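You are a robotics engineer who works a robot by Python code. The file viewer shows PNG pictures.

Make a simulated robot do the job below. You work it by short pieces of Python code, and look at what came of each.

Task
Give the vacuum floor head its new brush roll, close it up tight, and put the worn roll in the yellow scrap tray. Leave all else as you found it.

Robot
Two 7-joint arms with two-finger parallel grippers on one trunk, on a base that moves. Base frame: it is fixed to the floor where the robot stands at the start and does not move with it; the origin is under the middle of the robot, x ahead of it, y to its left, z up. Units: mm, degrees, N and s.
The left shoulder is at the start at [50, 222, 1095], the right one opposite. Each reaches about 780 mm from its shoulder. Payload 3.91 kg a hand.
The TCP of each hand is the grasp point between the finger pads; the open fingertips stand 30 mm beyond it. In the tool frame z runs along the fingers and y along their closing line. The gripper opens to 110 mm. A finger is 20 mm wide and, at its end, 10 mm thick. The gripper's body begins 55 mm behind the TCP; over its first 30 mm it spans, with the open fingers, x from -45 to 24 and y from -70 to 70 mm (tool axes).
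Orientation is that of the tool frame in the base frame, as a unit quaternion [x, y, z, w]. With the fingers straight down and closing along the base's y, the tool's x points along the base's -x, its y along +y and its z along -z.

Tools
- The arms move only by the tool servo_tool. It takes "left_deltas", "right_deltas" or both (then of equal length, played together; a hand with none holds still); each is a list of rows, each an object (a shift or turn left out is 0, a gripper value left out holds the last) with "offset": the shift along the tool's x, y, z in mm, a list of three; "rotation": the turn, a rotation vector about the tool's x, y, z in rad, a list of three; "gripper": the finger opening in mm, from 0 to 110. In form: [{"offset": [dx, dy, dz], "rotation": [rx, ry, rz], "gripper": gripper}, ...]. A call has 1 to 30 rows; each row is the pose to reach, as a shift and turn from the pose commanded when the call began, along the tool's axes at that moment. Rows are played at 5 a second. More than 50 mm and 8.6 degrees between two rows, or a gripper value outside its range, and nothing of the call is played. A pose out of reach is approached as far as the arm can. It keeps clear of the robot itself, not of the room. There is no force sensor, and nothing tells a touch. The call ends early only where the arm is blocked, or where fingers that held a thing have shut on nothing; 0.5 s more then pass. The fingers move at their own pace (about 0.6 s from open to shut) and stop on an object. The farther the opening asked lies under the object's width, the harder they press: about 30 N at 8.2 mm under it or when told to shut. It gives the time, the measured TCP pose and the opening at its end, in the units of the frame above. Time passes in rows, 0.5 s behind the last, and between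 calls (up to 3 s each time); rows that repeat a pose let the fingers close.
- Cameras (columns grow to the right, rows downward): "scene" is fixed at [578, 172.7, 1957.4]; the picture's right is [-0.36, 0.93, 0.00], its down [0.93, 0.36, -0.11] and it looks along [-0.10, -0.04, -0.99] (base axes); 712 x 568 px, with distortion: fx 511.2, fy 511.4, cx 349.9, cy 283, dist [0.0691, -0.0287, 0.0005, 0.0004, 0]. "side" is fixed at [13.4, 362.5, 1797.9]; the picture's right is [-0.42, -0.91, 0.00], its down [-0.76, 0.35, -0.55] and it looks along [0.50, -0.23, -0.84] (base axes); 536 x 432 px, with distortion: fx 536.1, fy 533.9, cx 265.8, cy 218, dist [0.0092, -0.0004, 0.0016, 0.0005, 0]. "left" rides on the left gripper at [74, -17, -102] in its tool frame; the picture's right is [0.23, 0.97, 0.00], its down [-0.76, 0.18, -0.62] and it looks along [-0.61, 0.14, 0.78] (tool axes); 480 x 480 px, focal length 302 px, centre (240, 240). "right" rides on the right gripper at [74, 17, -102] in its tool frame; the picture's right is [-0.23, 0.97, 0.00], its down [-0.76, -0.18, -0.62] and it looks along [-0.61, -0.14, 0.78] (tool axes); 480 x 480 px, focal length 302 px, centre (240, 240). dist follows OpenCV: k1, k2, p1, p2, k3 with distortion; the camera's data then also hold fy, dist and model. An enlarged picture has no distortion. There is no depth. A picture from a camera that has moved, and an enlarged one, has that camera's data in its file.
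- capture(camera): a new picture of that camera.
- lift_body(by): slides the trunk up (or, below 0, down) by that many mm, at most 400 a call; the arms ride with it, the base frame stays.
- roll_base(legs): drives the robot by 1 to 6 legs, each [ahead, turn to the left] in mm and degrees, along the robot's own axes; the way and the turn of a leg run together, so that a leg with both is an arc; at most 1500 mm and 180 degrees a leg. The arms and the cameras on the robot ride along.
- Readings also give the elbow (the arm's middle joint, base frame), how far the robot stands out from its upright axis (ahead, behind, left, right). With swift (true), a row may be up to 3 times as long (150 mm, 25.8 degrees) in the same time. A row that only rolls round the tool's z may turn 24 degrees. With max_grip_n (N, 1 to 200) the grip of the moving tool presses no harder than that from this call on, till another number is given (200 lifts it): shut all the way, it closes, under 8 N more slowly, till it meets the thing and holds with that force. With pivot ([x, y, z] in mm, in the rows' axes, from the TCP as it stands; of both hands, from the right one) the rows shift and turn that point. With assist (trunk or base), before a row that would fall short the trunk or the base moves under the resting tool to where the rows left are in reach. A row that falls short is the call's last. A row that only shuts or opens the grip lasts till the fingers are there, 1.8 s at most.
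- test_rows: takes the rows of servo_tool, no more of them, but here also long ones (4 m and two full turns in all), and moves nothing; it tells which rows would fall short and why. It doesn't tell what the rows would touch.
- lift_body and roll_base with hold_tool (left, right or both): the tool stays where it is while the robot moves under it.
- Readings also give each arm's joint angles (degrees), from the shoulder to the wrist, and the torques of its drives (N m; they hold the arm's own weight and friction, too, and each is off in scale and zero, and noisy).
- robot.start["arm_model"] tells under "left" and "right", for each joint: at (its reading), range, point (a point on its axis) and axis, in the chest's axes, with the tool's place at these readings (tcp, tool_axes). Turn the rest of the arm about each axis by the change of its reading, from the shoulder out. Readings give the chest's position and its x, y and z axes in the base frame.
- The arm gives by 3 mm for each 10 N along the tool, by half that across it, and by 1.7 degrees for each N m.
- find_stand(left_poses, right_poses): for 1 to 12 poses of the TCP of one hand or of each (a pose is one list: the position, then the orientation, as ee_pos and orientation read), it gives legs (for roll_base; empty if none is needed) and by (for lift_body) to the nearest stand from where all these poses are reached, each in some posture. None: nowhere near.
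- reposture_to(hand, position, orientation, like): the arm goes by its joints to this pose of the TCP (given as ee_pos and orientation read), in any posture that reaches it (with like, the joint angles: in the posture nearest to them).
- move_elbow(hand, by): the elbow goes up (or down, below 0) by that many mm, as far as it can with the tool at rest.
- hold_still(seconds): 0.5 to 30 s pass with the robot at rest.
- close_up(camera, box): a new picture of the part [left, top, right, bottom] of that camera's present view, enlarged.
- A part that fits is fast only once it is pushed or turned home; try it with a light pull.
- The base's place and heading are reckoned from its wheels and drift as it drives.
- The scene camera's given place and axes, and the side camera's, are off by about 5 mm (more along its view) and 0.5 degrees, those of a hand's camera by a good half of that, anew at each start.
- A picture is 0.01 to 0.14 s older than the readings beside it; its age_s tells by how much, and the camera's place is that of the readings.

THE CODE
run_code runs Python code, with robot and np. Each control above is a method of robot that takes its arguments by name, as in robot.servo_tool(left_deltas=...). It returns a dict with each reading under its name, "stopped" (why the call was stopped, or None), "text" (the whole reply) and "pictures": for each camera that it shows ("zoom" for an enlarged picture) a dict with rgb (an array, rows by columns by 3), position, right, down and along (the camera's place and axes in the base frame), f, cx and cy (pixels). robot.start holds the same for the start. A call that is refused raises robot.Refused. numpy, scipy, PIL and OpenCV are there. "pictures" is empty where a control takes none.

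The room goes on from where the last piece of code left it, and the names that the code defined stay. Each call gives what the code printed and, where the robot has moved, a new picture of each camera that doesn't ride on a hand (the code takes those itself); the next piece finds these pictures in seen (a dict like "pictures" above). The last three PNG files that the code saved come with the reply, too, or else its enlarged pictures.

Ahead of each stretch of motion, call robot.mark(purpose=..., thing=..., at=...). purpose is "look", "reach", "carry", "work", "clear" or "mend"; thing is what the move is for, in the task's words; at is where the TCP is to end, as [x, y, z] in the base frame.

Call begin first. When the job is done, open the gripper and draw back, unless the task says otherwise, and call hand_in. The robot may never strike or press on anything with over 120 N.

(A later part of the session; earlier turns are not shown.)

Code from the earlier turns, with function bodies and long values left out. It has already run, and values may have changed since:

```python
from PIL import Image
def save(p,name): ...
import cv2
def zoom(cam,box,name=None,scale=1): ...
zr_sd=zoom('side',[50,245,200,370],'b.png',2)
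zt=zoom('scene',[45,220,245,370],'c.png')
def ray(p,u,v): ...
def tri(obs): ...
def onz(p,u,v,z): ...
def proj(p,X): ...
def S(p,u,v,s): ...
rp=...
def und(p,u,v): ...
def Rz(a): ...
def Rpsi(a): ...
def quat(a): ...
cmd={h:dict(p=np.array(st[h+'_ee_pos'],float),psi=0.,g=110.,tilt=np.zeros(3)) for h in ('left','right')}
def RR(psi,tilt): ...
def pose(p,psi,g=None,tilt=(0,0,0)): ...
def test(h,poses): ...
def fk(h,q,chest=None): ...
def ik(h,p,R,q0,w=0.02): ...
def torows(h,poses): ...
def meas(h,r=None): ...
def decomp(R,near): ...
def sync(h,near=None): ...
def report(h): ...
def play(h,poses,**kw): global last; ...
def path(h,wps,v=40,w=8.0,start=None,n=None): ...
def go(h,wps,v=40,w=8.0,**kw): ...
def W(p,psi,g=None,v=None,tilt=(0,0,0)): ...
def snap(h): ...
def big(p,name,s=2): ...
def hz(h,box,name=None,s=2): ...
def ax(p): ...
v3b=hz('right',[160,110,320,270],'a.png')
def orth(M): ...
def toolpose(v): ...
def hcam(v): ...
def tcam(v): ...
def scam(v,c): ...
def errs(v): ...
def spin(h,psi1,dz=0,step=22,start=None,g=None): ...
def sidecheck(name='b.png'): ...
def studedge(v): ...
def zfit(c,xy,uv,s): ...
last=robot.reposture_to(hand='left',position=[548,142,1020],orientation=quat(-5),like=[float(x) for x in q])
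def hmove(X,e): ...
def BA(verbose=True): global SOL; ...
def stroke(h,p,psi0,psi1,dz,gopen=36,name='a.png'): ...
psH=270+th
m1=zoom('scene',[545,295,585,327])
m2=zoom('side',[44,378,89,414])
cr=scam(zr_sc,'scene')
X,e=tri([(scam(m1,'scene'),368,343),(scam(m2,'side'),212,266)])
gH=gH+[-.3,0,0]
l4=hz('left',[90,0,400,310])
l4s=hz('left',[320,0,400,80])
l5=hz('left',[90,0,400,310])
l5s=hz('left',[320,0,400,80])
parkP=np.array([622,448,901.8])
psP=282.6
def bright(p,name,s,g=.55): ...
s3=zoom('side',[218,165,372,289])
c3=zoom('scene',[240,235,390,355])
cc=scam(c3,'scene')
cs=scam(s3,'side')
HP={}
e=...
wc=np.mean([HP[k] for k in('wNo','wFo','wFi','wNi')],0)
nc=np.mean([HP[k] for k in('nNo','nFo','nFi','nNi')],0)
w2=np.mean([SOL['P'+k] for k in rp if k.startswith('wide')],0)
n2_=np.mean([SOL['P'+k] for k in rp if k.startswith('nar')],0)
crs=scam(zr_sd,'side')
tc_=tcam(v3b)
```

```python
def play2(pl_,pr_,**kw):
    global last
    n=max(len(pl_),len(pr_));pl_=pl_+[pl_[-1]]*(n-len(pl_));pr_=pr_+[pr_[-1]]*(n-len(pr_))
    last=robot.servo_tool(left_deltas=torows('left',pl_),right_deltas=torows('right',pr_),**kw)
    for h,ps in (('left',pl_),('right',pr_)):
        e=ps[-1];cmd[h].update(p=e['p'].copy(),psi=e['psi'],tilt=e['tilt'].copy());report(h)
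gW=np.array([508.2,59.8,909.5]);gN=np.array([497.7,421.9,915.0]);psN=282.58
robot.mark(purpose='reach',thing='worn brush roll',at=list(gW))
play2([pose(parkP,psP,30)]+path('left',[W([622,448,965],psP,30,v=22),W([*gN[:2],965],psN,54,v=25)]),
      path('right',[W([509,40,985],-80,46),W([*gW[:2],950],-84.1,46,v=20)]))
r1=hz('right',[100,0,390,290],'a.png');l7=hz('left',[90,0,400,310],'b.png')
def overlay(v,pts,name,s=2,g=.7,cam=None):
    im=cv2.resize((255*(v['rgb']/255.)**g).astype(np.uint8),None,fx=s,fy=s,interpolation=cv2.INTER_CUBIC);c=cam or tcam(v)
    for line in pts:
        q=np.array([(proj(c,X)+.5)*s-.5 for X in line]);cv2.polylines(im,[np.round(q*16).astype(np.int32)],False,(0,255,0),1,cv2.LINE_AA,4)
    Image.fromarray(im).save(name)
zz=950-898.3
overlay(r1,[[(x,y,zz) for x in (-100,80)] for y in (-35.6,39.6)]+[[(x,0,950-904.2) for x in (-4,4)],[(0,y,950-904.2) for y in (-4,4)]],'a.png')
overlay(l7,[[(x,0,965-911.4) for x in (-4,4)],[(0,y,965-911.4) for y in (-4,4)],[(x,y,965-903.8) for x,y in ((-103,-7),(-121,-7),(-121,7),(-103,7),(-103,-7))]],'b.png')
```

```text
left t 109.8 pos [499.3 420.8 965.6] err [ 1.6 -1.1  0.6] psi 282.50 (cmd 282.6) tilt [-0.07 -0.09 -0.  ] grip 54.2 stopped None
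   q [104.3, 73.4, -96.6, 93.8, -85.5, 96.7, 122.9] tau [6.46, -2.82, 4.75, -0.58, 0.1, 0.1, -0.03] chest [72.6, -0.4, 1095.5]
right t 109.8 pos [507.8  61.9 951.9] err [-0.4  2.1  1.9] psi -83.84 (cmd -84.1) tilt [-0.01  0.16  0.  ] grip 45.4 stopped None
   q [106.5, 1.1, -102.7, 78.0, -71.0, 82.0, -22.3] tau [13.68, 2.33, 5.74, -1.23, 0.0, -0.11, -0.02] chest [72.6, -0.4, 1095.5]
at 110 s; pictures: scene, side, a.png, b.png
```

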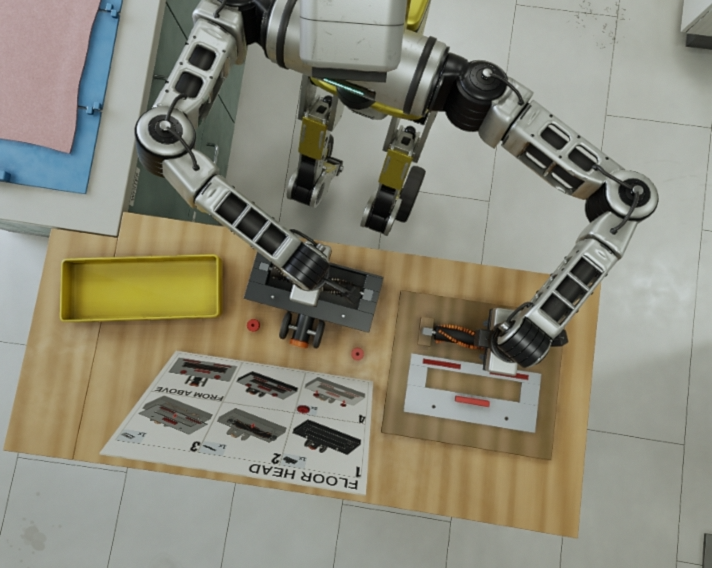

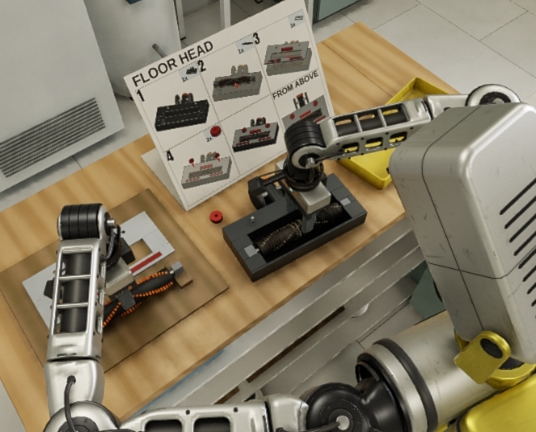

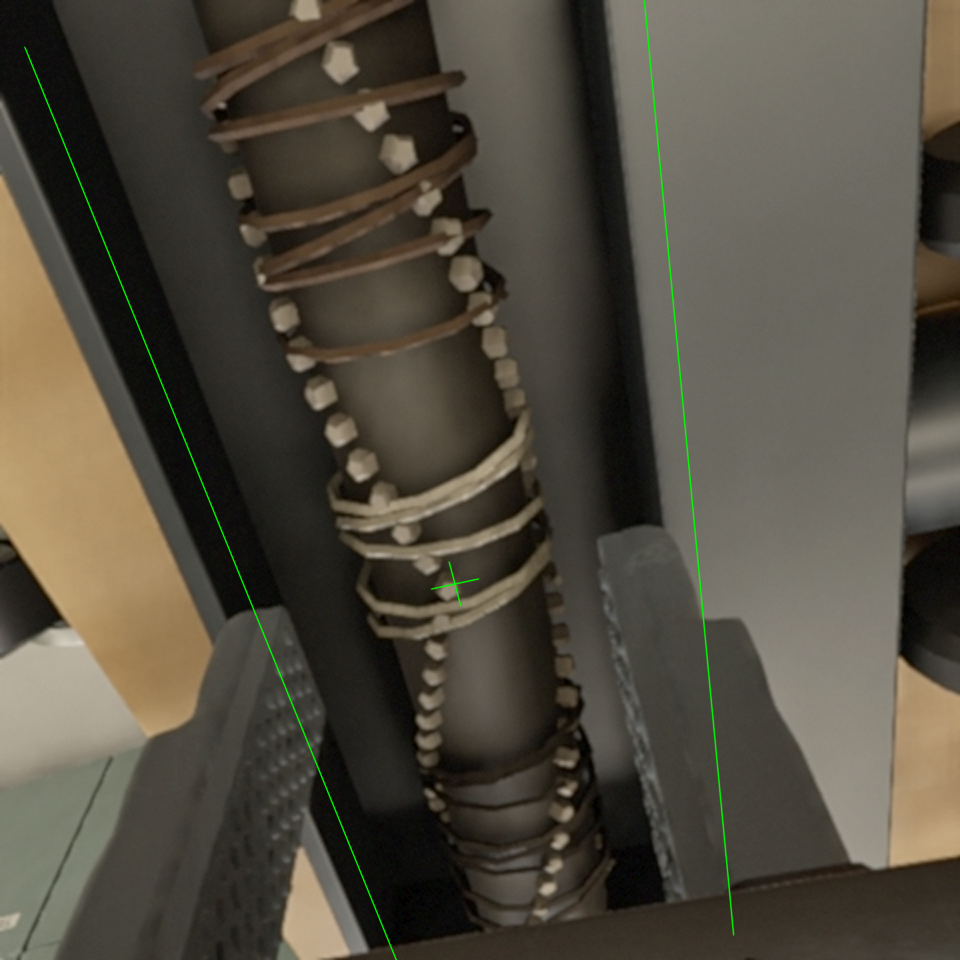

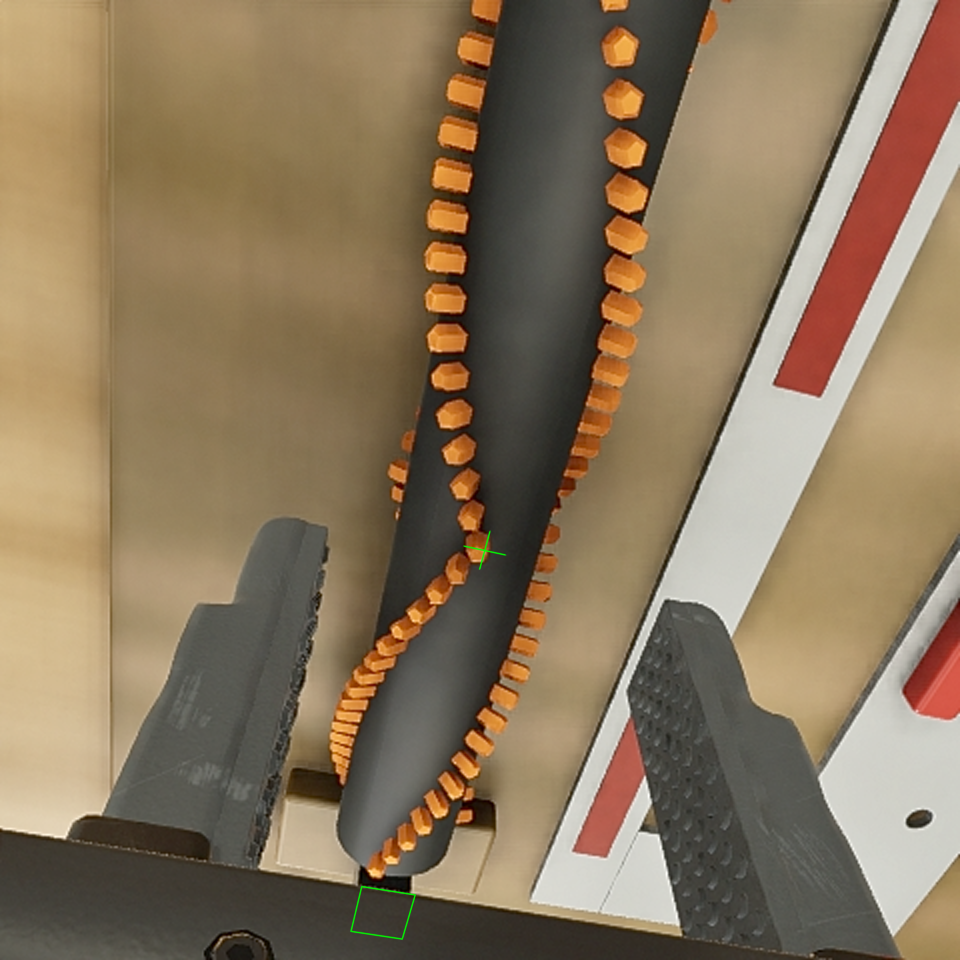

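```python
gW=gW+[-1.4,-.8,0]
a=path('right',[W([*gW[:2],932],-84.1,44),W(gW,-84.1,44)],v=14)
play('right',a+[pose(gW,-84.1,0)])
r2=hz('right',[100,0,390,290])
robot.mark(purpose='carry',thing='worn brush roll',at=[650,-269,905])
play('right',[pose(gW+[0,0,z],-84.1) for z in (2,5,9,13)])
r3=hz('right',[100,0,390,290])
Image.fromarray(np.hstack([r2['rgb'],r3['rgb']])).save('a.png')
s4=zoom('side',[218,165,372,289]);bright(s4,'b.png',2.5)
t1=zoom('side',[325,65,470,195],'c.png',2)
```

```text
right t 111.9 pos [506.2  58.5 910.2] err [-0.6 -0.5  0.7] psi -83.84 (cmd -84.1) tilt [-0.16 -0.01 -0.  ] grip 35.9 stopped None
   q [102.7, 1.3, -105.5, 80.0, -74.4, 77.8, -20.8] tau [13.97, 1.58, 6.09, -0.97, 0.01, 0.01, -0.02] chest [72.7, -0.3, 1095.5]
right t 113.0 pos [505.5  58.8 922.8] err [-1.3 -0.2  0.3] psi -83.92 (cmd -84.1) tilt [-0.09  0.08  0.  ] grip 35.9 stopped None
   q [103.9, 1.6, -104.5, 79.8, -73.5, 79.2, -21.1] tau [14.17, 1.96, 6.12, -1.34, -0.12, -0.05, -0.01] chest [72.7, -0.3, 1095.5]
at 113 s; pictures: scene, side, a.png, b.png, c.png
```

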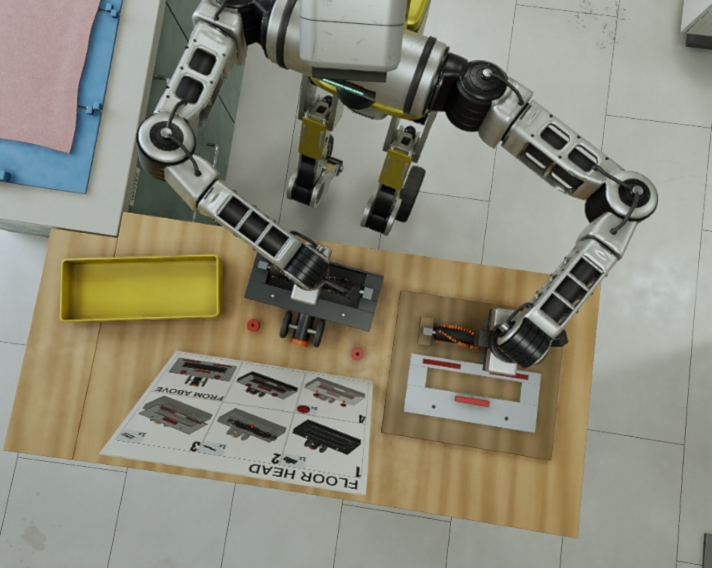

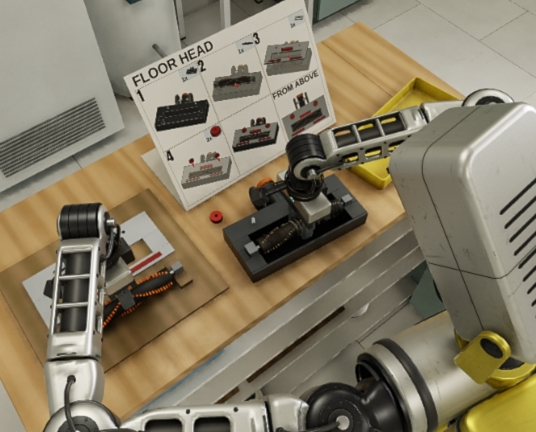

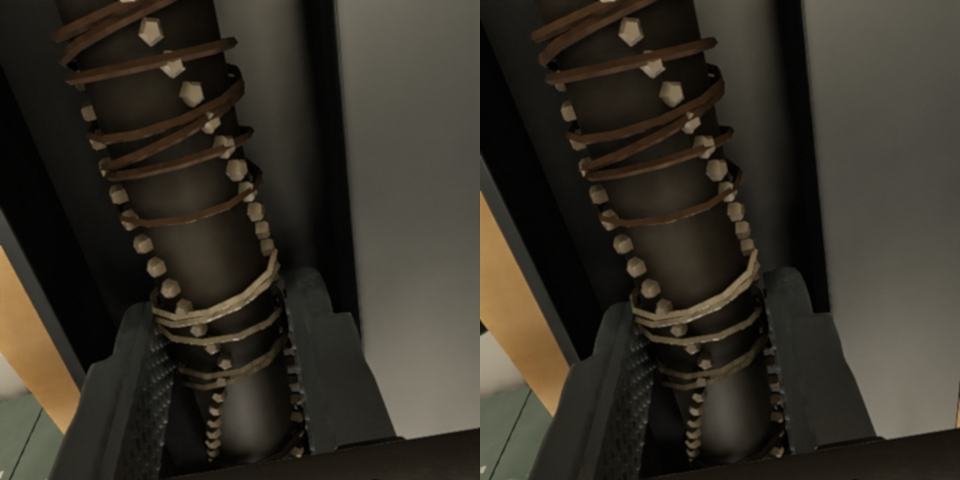

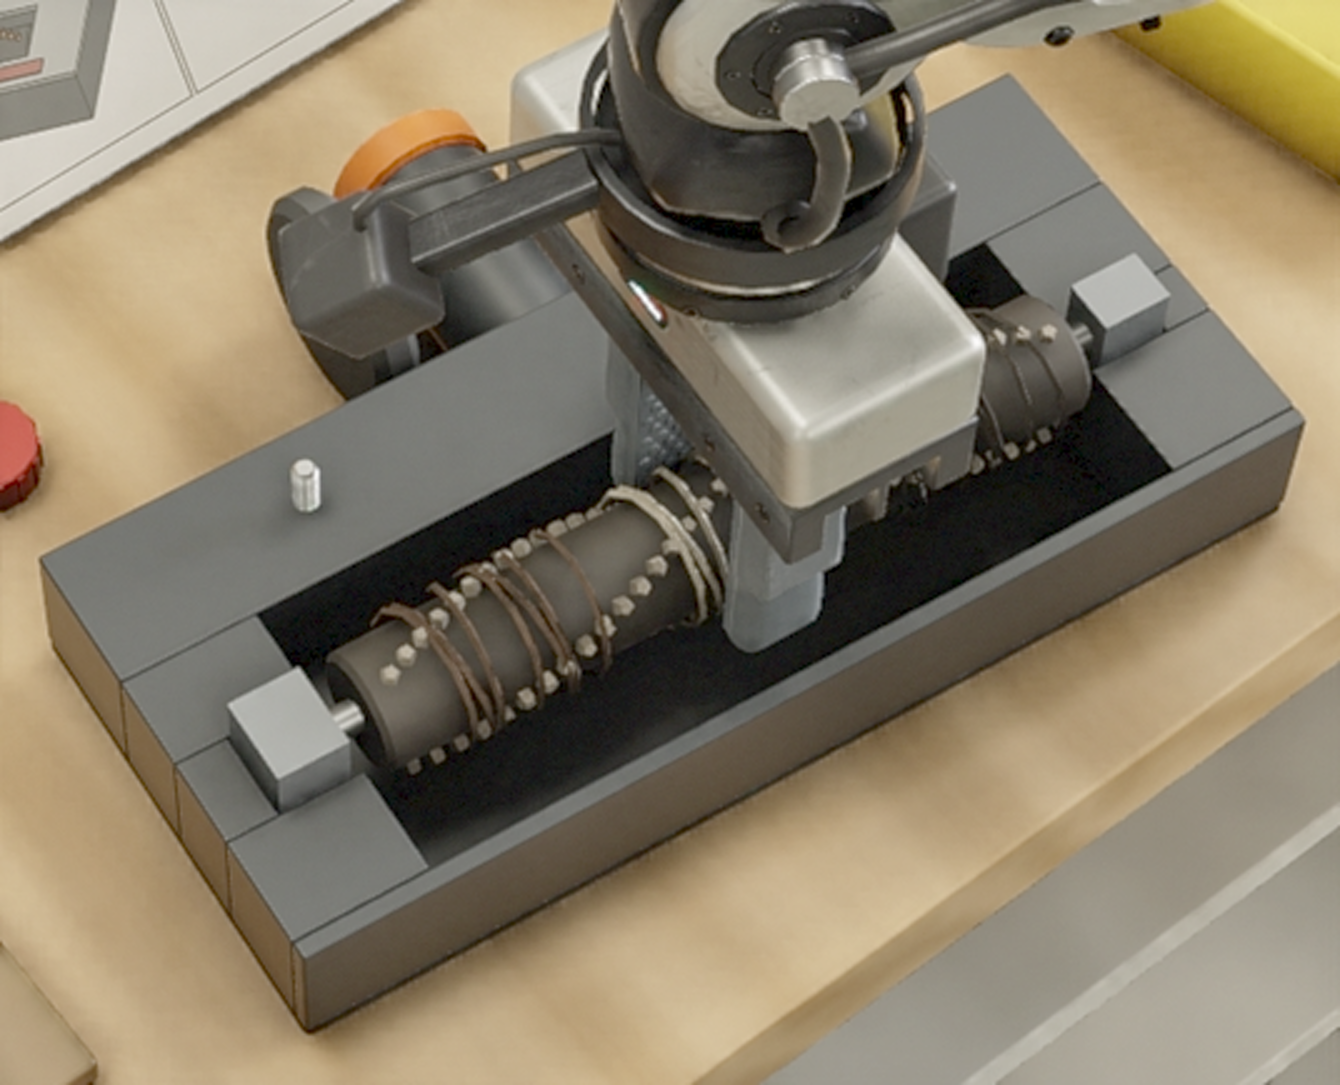

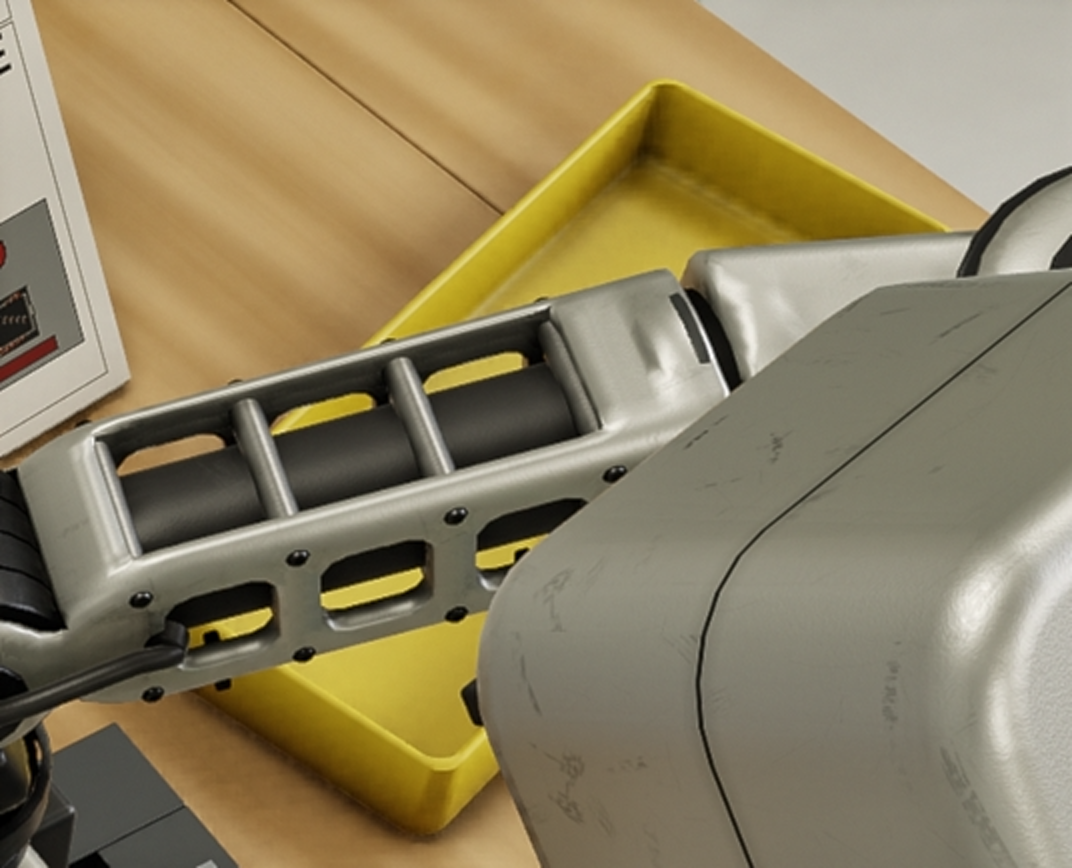

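```python
print(tri([(scam(zt,'scene'),611,142),S(scam(t1,'side'),441,766,2)]),tri([(scam(zt,'scene'),57,376),S(scam(t1,'side'),663,80,2)]))
pT=np.array([650,-267,904.3]);gN=gN+[-1.2,0,0]
wp=[W([*gW[:2],935],-84.1,v=12),W([*gW[:2],990],-84.1,v=28),W([650,-267,990],-67),W([650,-267,918],-67,v=24),W(pT,-67,v=7)]
test('right',wp)
a=path('left',[W(gN,psN,54)],v=12)
play2(a+[pose(gN,psN,0)],path('right',wp))
l8=hz('left',[90,0,400,310],'a.png',1)
s5=zoom('side',[218,165,372,289]);bright(s5,'b.png',2.5)
c5=zoom('scene',[240,235,390,355]);bright(c5,'c.png',2)
```

```text
(array([ 532.28, -150.05,  901.02]), [0.19498812856737147, 0.1949881285672979]) (array([ 768.43, -393.23,  896.88]), [0.7262552984308497, 0.7262552984307465])
every row is in reach
left t 116.9 pos [498.6 421.8 915.1] err [ 2.1 -0.1  0.1] psi 282.50 (cmd 282.6) tilt [-0.07 -0.09 -0.  ] grip 36.0 stopped None
   q [98.4, 74.3, -98.5, 95.0, -87.7, 89.5, 122.9] tau [5.63, -1.27, 4.06, -0.01, 0.04, -0.07, 0.02] chest [72.7, -0.1, 1093.9]
right t 116.9 pos [ 649.9 -267.9  904.5] err [-0.1 -0.9  0.2] psi -67.00 (cmd -67.0) tilt [-0.13  0.22  0.  ] grip 35.9 stopped None
   q [97.7, 33.4, -106.1, 59.6, -78.5, 83.3, -88.2] tau [15.46, -0.68, 5.37, -0.9, 0.0, -0.1, 0.02] chest [72.7, -0.1, 1093.9]
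at 117 s; pictures: scene, side, a.png, b.png, c.png
```

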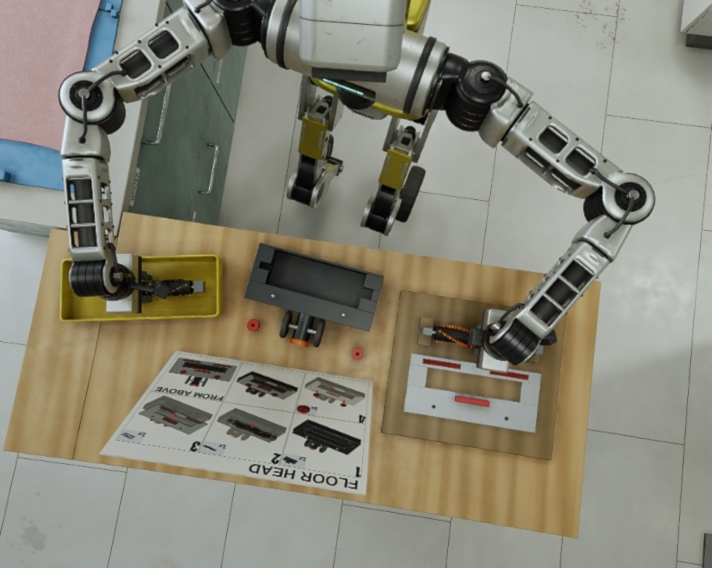

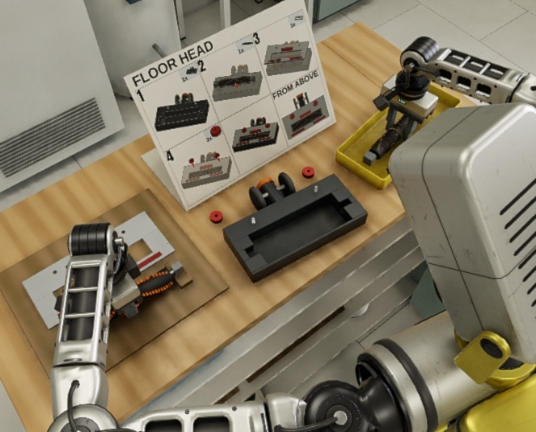

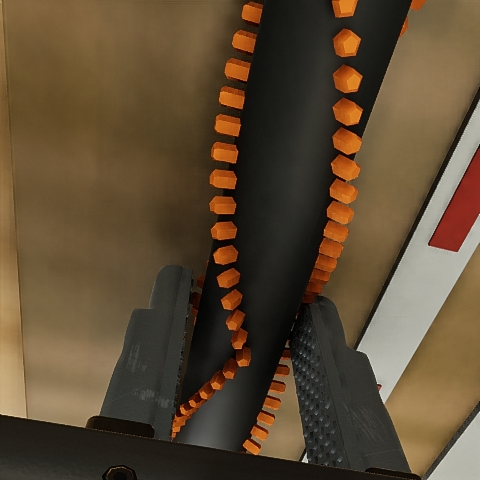

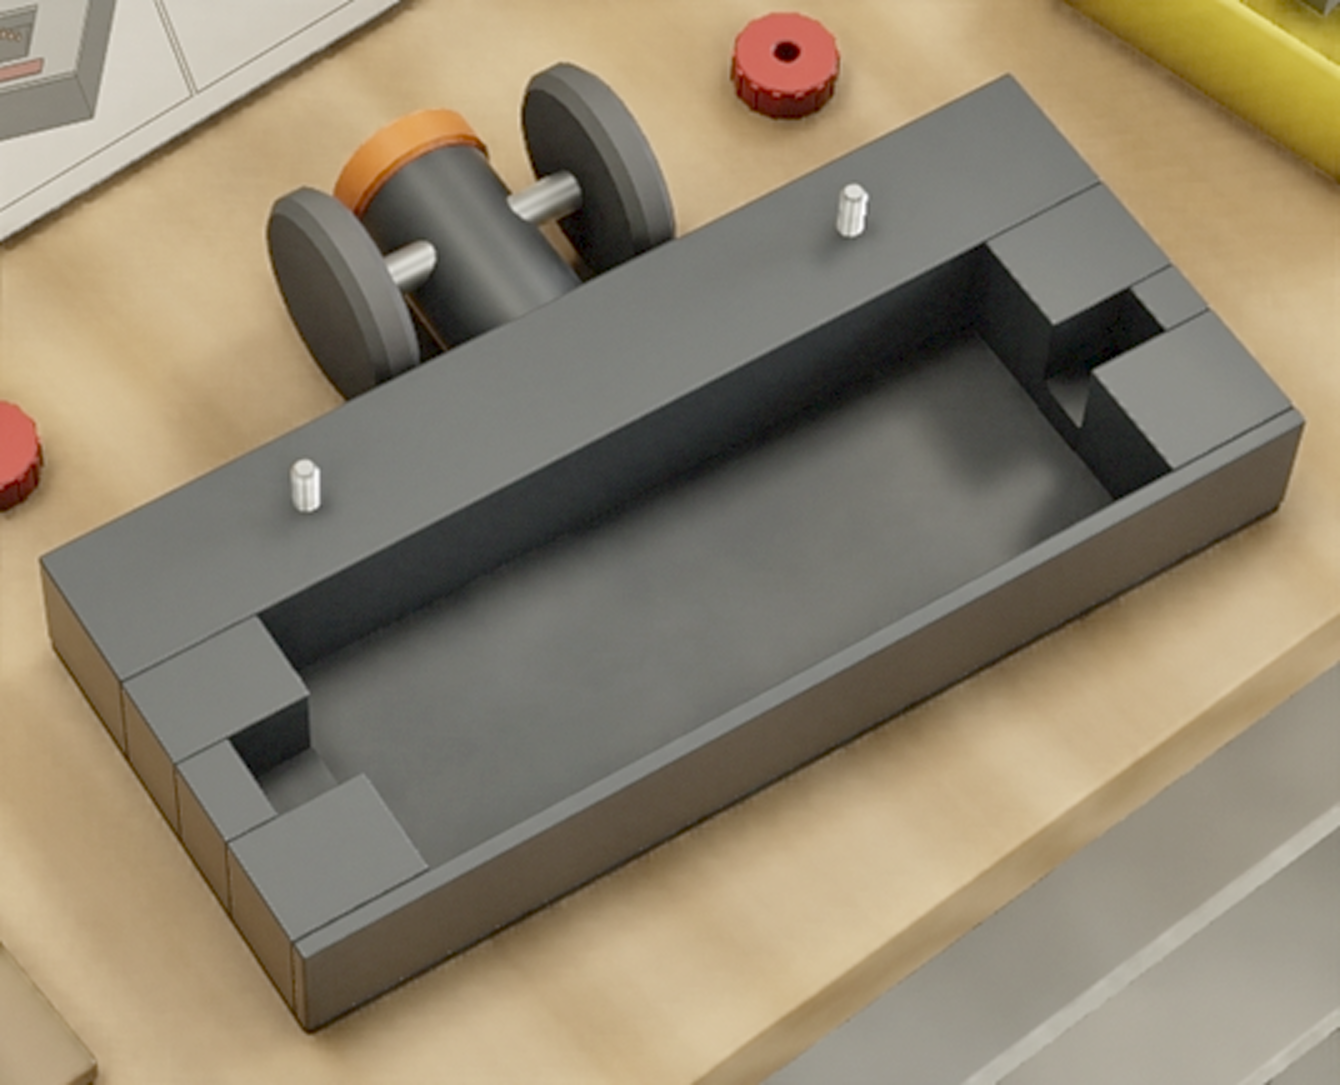

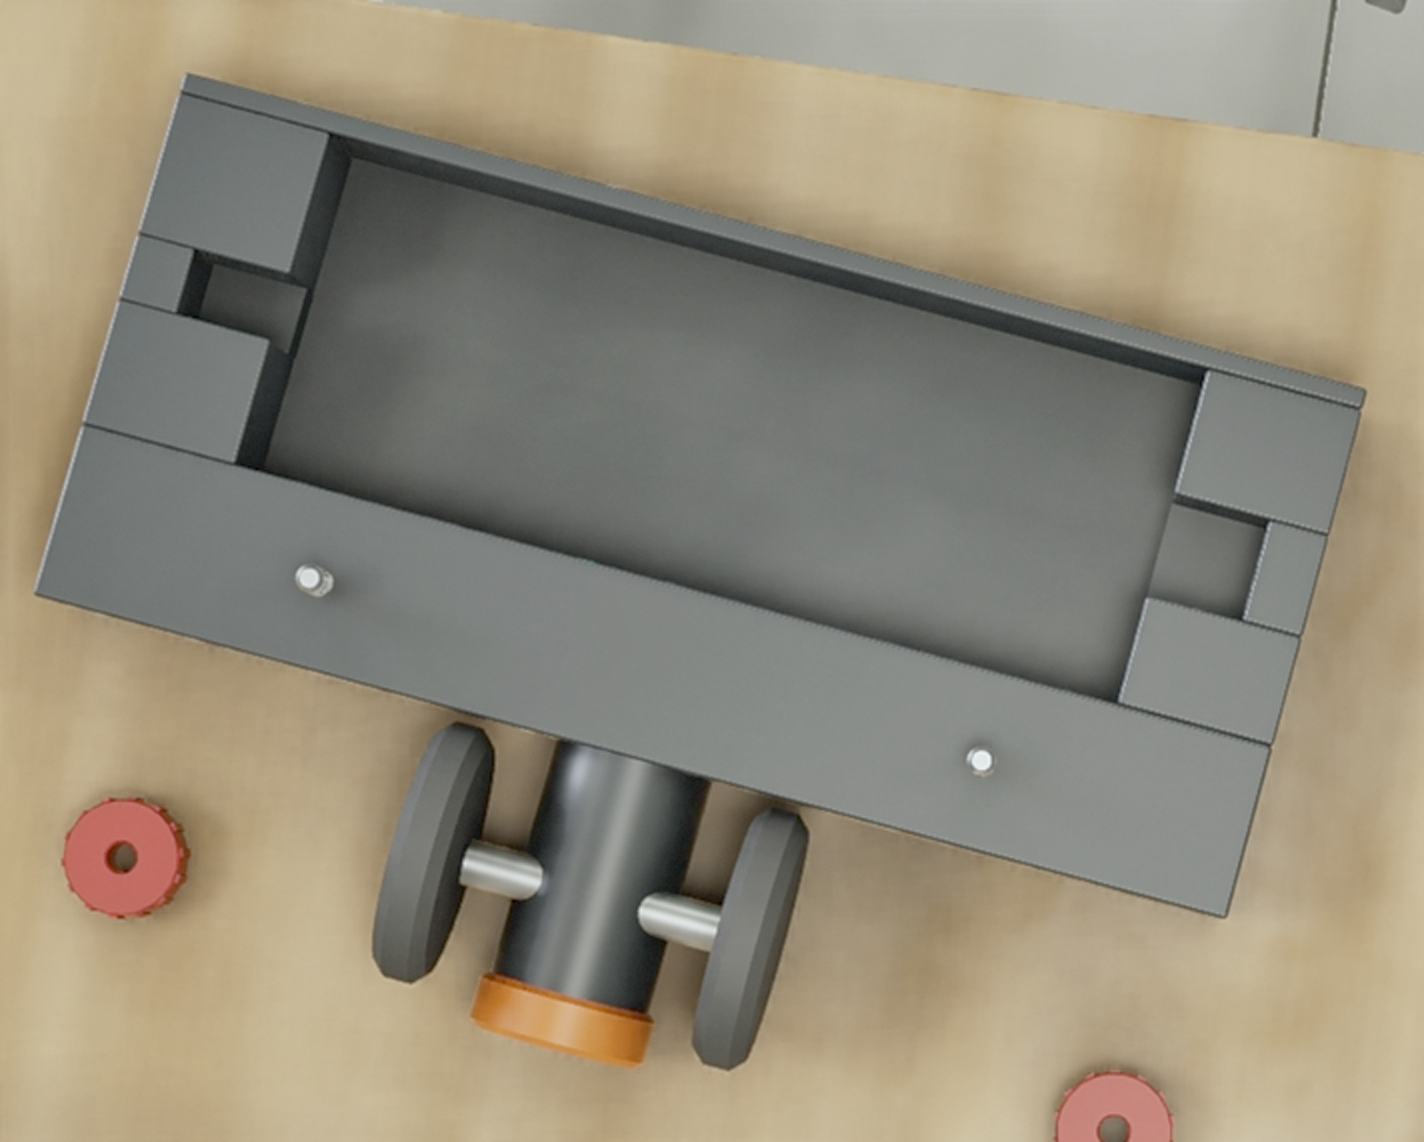

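```python
cc=scam(c5,'scene');cs=scam(s5,'side')
HQ={}
for k,a,b in (('wNo',(1270,520),(276,816)),('wFo',(1243,621),(228,739)),('wFi',(1146,598),(309,695)),('wNi',(1175,494),(363,774)),
 ('nNo',(196,249),(1165,329)),('nFo',(178,313),(1131,286)),('nFi',(269,339),(1054,326)),('nNi',(289,274),(1091,371)),('sR',(310,578),(854,191)),('sL',(982,761),(305,467))):
    HQ[k],e=tri([S(cc,*a,2),S(cs,*b,2.5)]);print(k,HQ[k],np.round(e[0],2),onz(*S(cc,*a,2),898.3))
pc=np.mean([HQ[k] for k in('wNo','wFo','nNo','nFo')],0);print(pc)
pN=np.array([pc[0]-1.0,pc[1],933.0]);psI=275.9
robot.mark(purpose='carry',thing='new brush roll',at=[pN[0],pN[1],909.3])
play2(path('left',[W([*gN[:2],975],psN,v=22),W([*pN[:2],975],psI),W([*pN[:2],945],psI,v=16),W(pN,psI,v=7)]),
      [pose(pT,-67,52)]+path('right',[W([650,-267,985],-67,52,v=28),W([610,-185,1010],0,42)]))
k1=zoom('scene',[240,245,300,293]);k2=zoom('side',[315,175,365,215]);k3=zoom('side',[228,228,278,268]);k4=zoom('scene',[340,270,400,318])
def gam(p,g=.6): return (255*(p['rgb']/255.)**g).astype(np.uint8)
Image.fromarray(np.hstack([gam(k1),gam(k4)])).save('a.png');Image.fromarray(cv2.resize(np.hstack([gam(k3),gam(k2)]),None,fx=1.5,fy=1.5,interpolation=cv2.INTER_CUBIC)).save('b.png')
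l9=hz('left',[0,0,480,480]);bright(l9,'c.png',2,.7)
```

```text
wNo [481.38 179.22 897.82] 0.28 [481.34 178.95 898.3 ]
wFo [503.99 181.19 897.49] 0.15 [504.1  181.32 898.3 ]
wFi [506.93 159.86 896.78] 0.07 [507.02 159.8  898.3 ]
wNi [483.35 157.55 896.97] 0.01 [483.47 157.56 898.3 ]
nNo [510.42 -62.28 899.36] 0.1 [510.38 -62.42 898.3 ]
nFo [524.8  -61.04 899.09] 0.46 [524.93 -60.78 898.3 ]
nFi [523.08 -40.01 897.83] 0.08 [523.08 -39.99 898.3 ]
nNi [508.14 -41.34 898.  ] 0.0 [508.17 -41.28 898.3 ]
sR [568.74  -9.63 912.74] 0.14 [568.58 -11.95 898.3 ]
sL [553.38 139.54 912.39] 0.1 [552.99 139.26 898.3 ]
[505.15  59.27 898.44]
left t 120.7 pos [506.4  59.6 933.2] err [2.25 0.33 0.2 ] psi 275.84 (cmd 275.9) tilt [-0.01  0.16  0.  ] grip 36.0 stopped None
   q [99.9, 24.2, -97.1, 97.0, -81.2, 86.1, 167.6] tau [9.24, -0.02, 4.92, -0.79, 0.01, -0.04, 0.02] chest [72.8, 0.1, 1093.7]
right t 120.7 pos [ 607.8 -184.4 1009.8] err [-2.2  0.6 -0.2] psi 0.11 (cmd 0.0) tilt [-0.11 -0.   -0.  ] grip 42.0 stopped None
   q [107.2, 30.7, -98.6, 71.8, -76.1, 94.9, -139.4] tau [14.24, -0.95, 5.48, -0.89, 0.04, 0.04, 0.0] chest [72.8, 0.1, 1093.7]
at 121 s; pictures: scene, side, a.png, b.png, c.png
```

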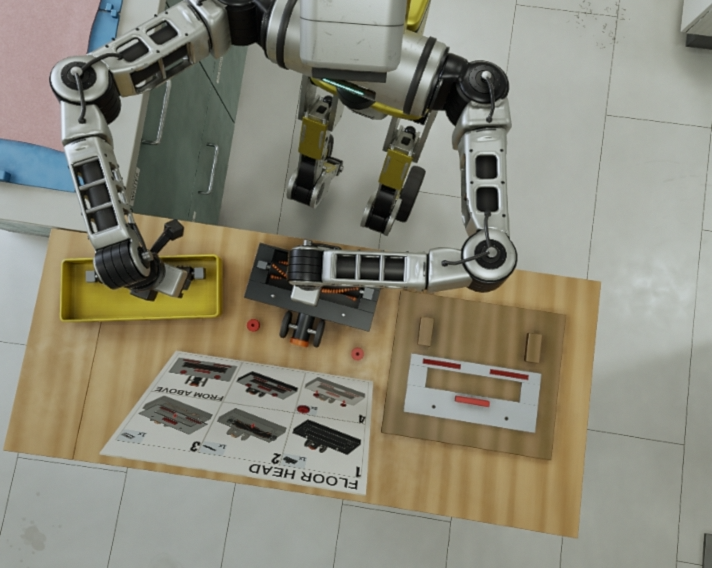

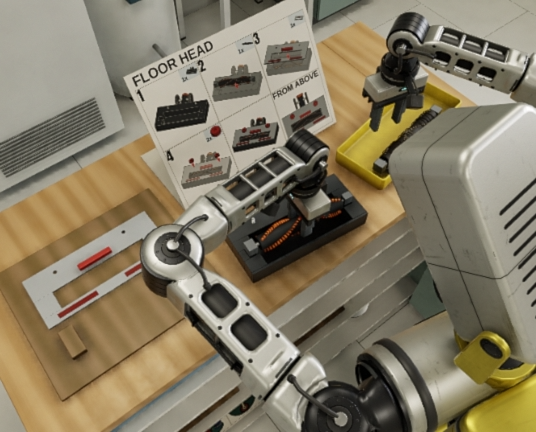

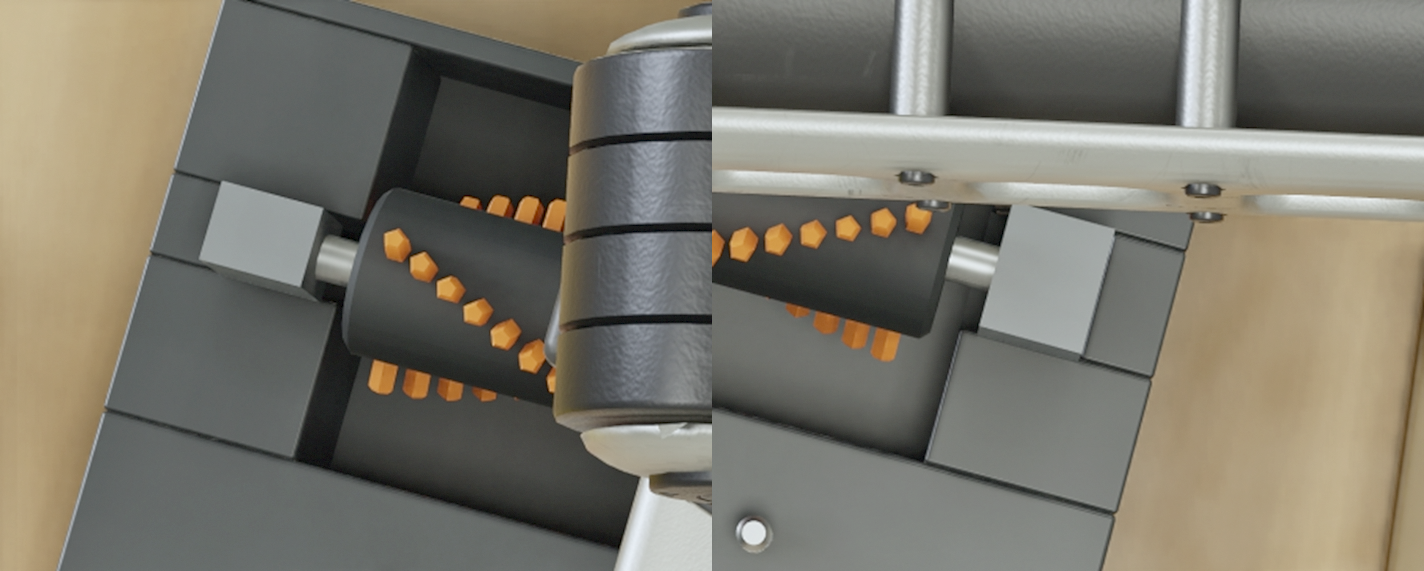

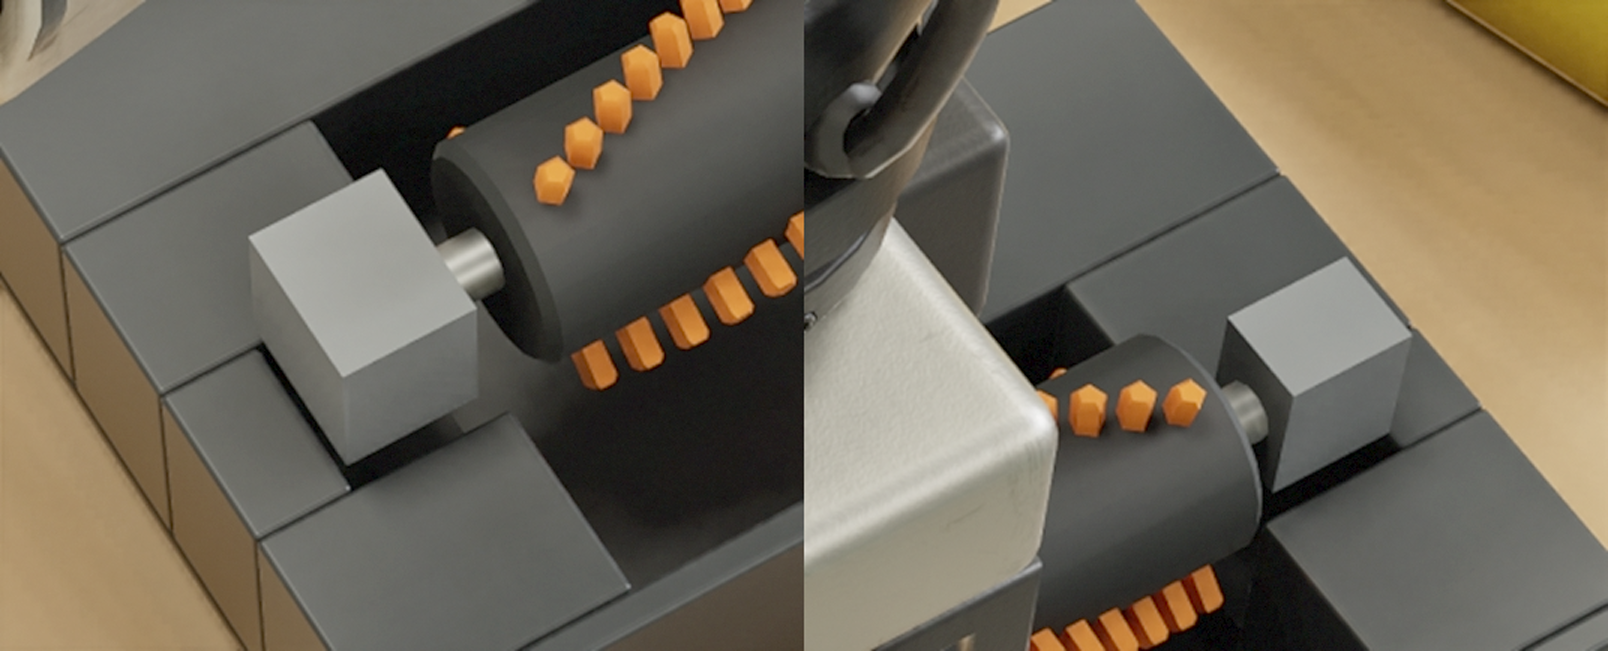

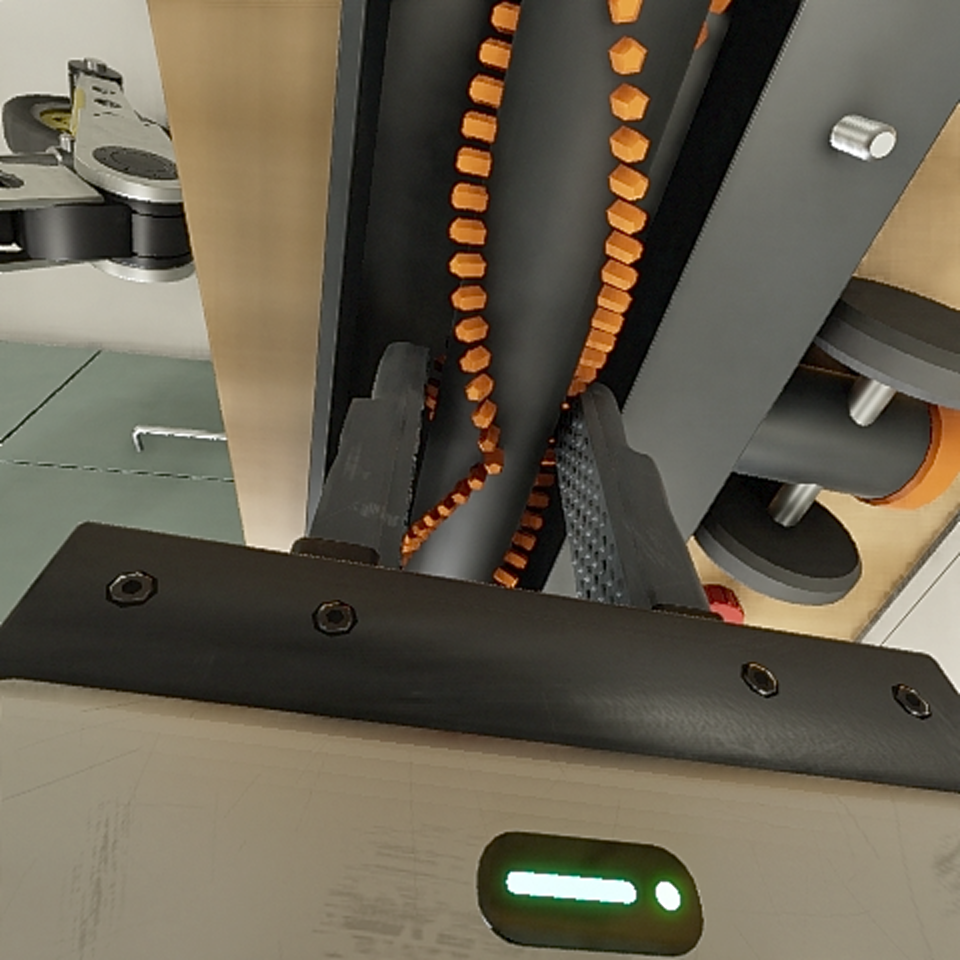

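```python
K1,K4,K2,K3=scam(k1,'scene'),scam(k4,'scene'),scam(k2,'side'),scam(k3,'side')
NB={}
for k,a,b in (('nNo',(222,180),(1411,337)),('nFo',(199,258),(1346,257)),('nFi',(302,286),(1227,318)),('nNi',(323,208),(1293,396))):
    NB[k],e=tri([(K1,*a),S(K2,b[0]-804,b[1],1.5)]);print(k,NB[k],round(e[0],2))
for k,a,b in (('wNo',(1114,229),(343,377)),('wFo',(1082,353),(248,238)),('wFi',(979,326),(382,169)),('wNi',(1012,202),(477,307))):
    NB[k],e=tri([(K4,a[0]-712,a[1]),S(K3,*b,1.5)]);print(k,NB[k],round(e[0],2))
print('pocket corners in the same pictures')
for k,A,a,B,b in (('nNi',K1,(362,217),K2,(1265-804,526)),('wFi',K4,(961-712,331),K3,None),('wFo',K4,(1085-712,359),K3,(260,346)),('cFL',K4,(926-712,461),K3,(313,120)),('cFR',K1,(295,459),K2,(1066-804,284)),('wNo',K4,(1117-712,233),K3,(350,489)),('nFi',K1,(336,303),None,None)):
    print(k,tri([(A,*a),S(B,*b,1.5)])[0] if b else '',onz(A,*a,898.3),HQ.get(k,HP.get(k)))
sh=np.array([-2.0,-.36,0])
w3=np.mean([NB[k] for k in NB if k[0]=='w'],0);n3_=np.mean([NB[k] for k in NB if k[0]=='n'],0)
print(w3-wc-sh,n3_-nc-sh)
```

```text
nNo [511.78 -61.8  921.62] 0.04
nFo [525.7  -60.38 922.07] 0.12
nFi [523.82 -42.11 922.16] 0.17
nNi [510.04 -43.77 921.97] 0.09
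wNo [483.04 178.68 922.04] 0.01
wFo [504.9  181.12 922.13] 0.02
wFi [506.88 162.98 922.02] 0.09
wNi [484.97 160.67 922.01] 0.05
pocket corners in the same pictures
nNi [507.36 -41.59 898.31] [507.38 -41.53 898.3 ] [508.14 -41.34 898.  ]
wFi  [507.08 160.33 898.3 ] [506.93 159.86 896.78]
wFo [503.68 181.68 898.86] [503.86 182.31 898.3 ] [503.99 181.19 897.49]
cFL [530.37 162.44 897.85] [530.51 162.77 898.3 ] [532.28 162.62 898.87]
cFR [551.04 -36.81 898.49] [551.18 -36.49 898.3 ] [552.93 -36.27 898.74]
wNo [481.17 179.49 898.79] [481.18 179.67 898.3 ] [481.38 179.22 897.82]
nFi  [523.12 -40.09 898.3 ] [523.08 -40.01 897.83]
[ 1.28  0.12 23.93] [ 1.12  0.3  23.41]
at 121 s; pictures: none, as the robot has not moved
```

```python
pI=pN+[-1.25,-.15,0]
def ends(name='b.png'):
    k2=zoom('side',[315,175,365,215]);k3=zoom('side',[228,228,278,268])
    Image.fromarray(cv2.resize(np.hstack([gam(k3),gam(k2)]),None,fx=1.5,fy=1.5,interpolation=cv2.INTER_CUBIC)).save(name)
play('left',[pose([*pI[:2],z],psI) for z in (932,930.5,928.5,925.5)])
ends()
```

```text
left t 121.8 pos [505.3  59.3 924.8] err [ 2.4   0.18 -0.7 ] psi 275.84 (cmd 275.9) tilt [-0.01  0.16  0.  ] grip 36.0 stopped None
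   q [99.2, 24.2, -97.6, 97.4, -82.0, 85.4, 168.1] tau [9.29, -0.12, 4.94, -0.94, 0.07, -0.03, -0.03] chest [72.8, 0.1, 1093.7]
at 122 s; pictures: scene, side, b.png
```

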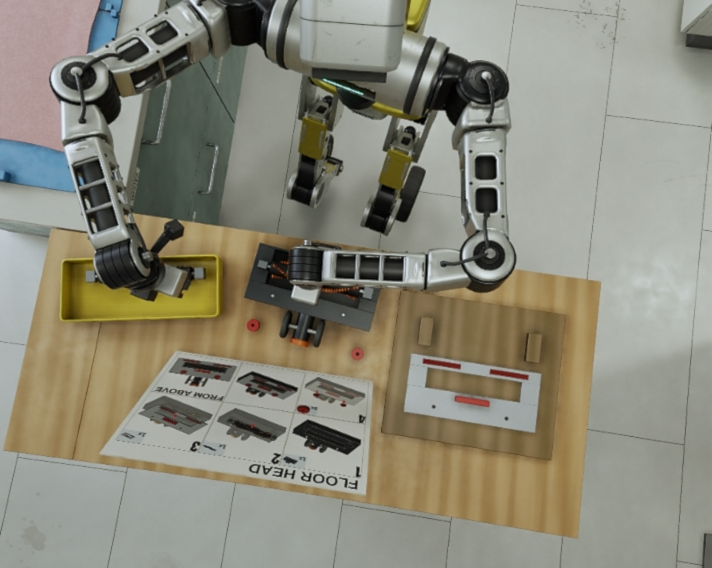

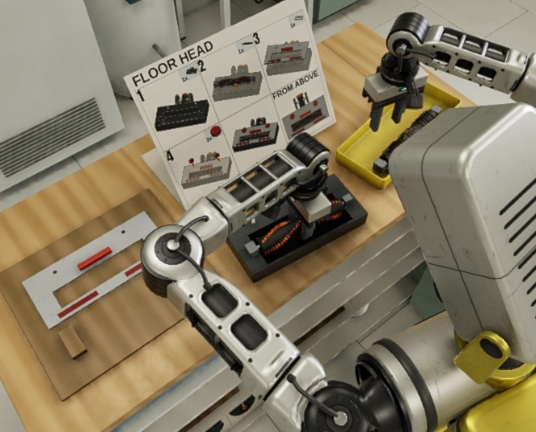

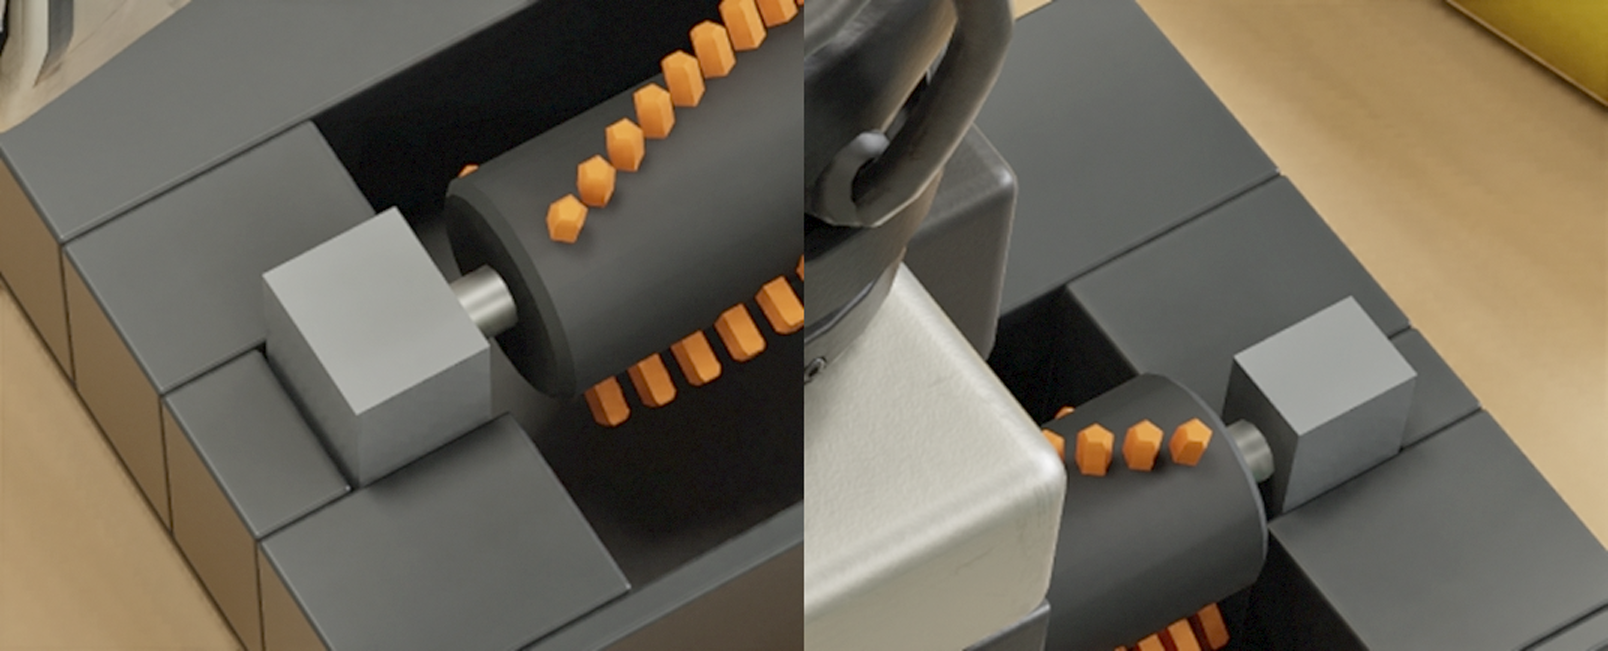

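```python
robot.mark(purpose='work',thing='new brush roll',at=[pI[0],pI[1],907.5])
play('left',[pose([*pI[:2],z],psI) for z in (923,919,915,911.5,909,907.3)])
ends()
```

```text
left t 123.3 pos [503.6  58.8 908. ] err [ 0.7  -0.32  0.7 ] psi 275.84 (cmd 275.9) tilt [-0.01  0.16  0.  ] grip 36.0 stopped None
   q [97.5, 24.2, -98.6, 97.8, -83.7, 83.6, 168.4] tau [8.53, 0.88, 4.14, -0.08, 0.13, 0.24, 0.01] chest [72.7, 0.0, 1093.8]
at 123 s; pictures: scene, side, b.png
```

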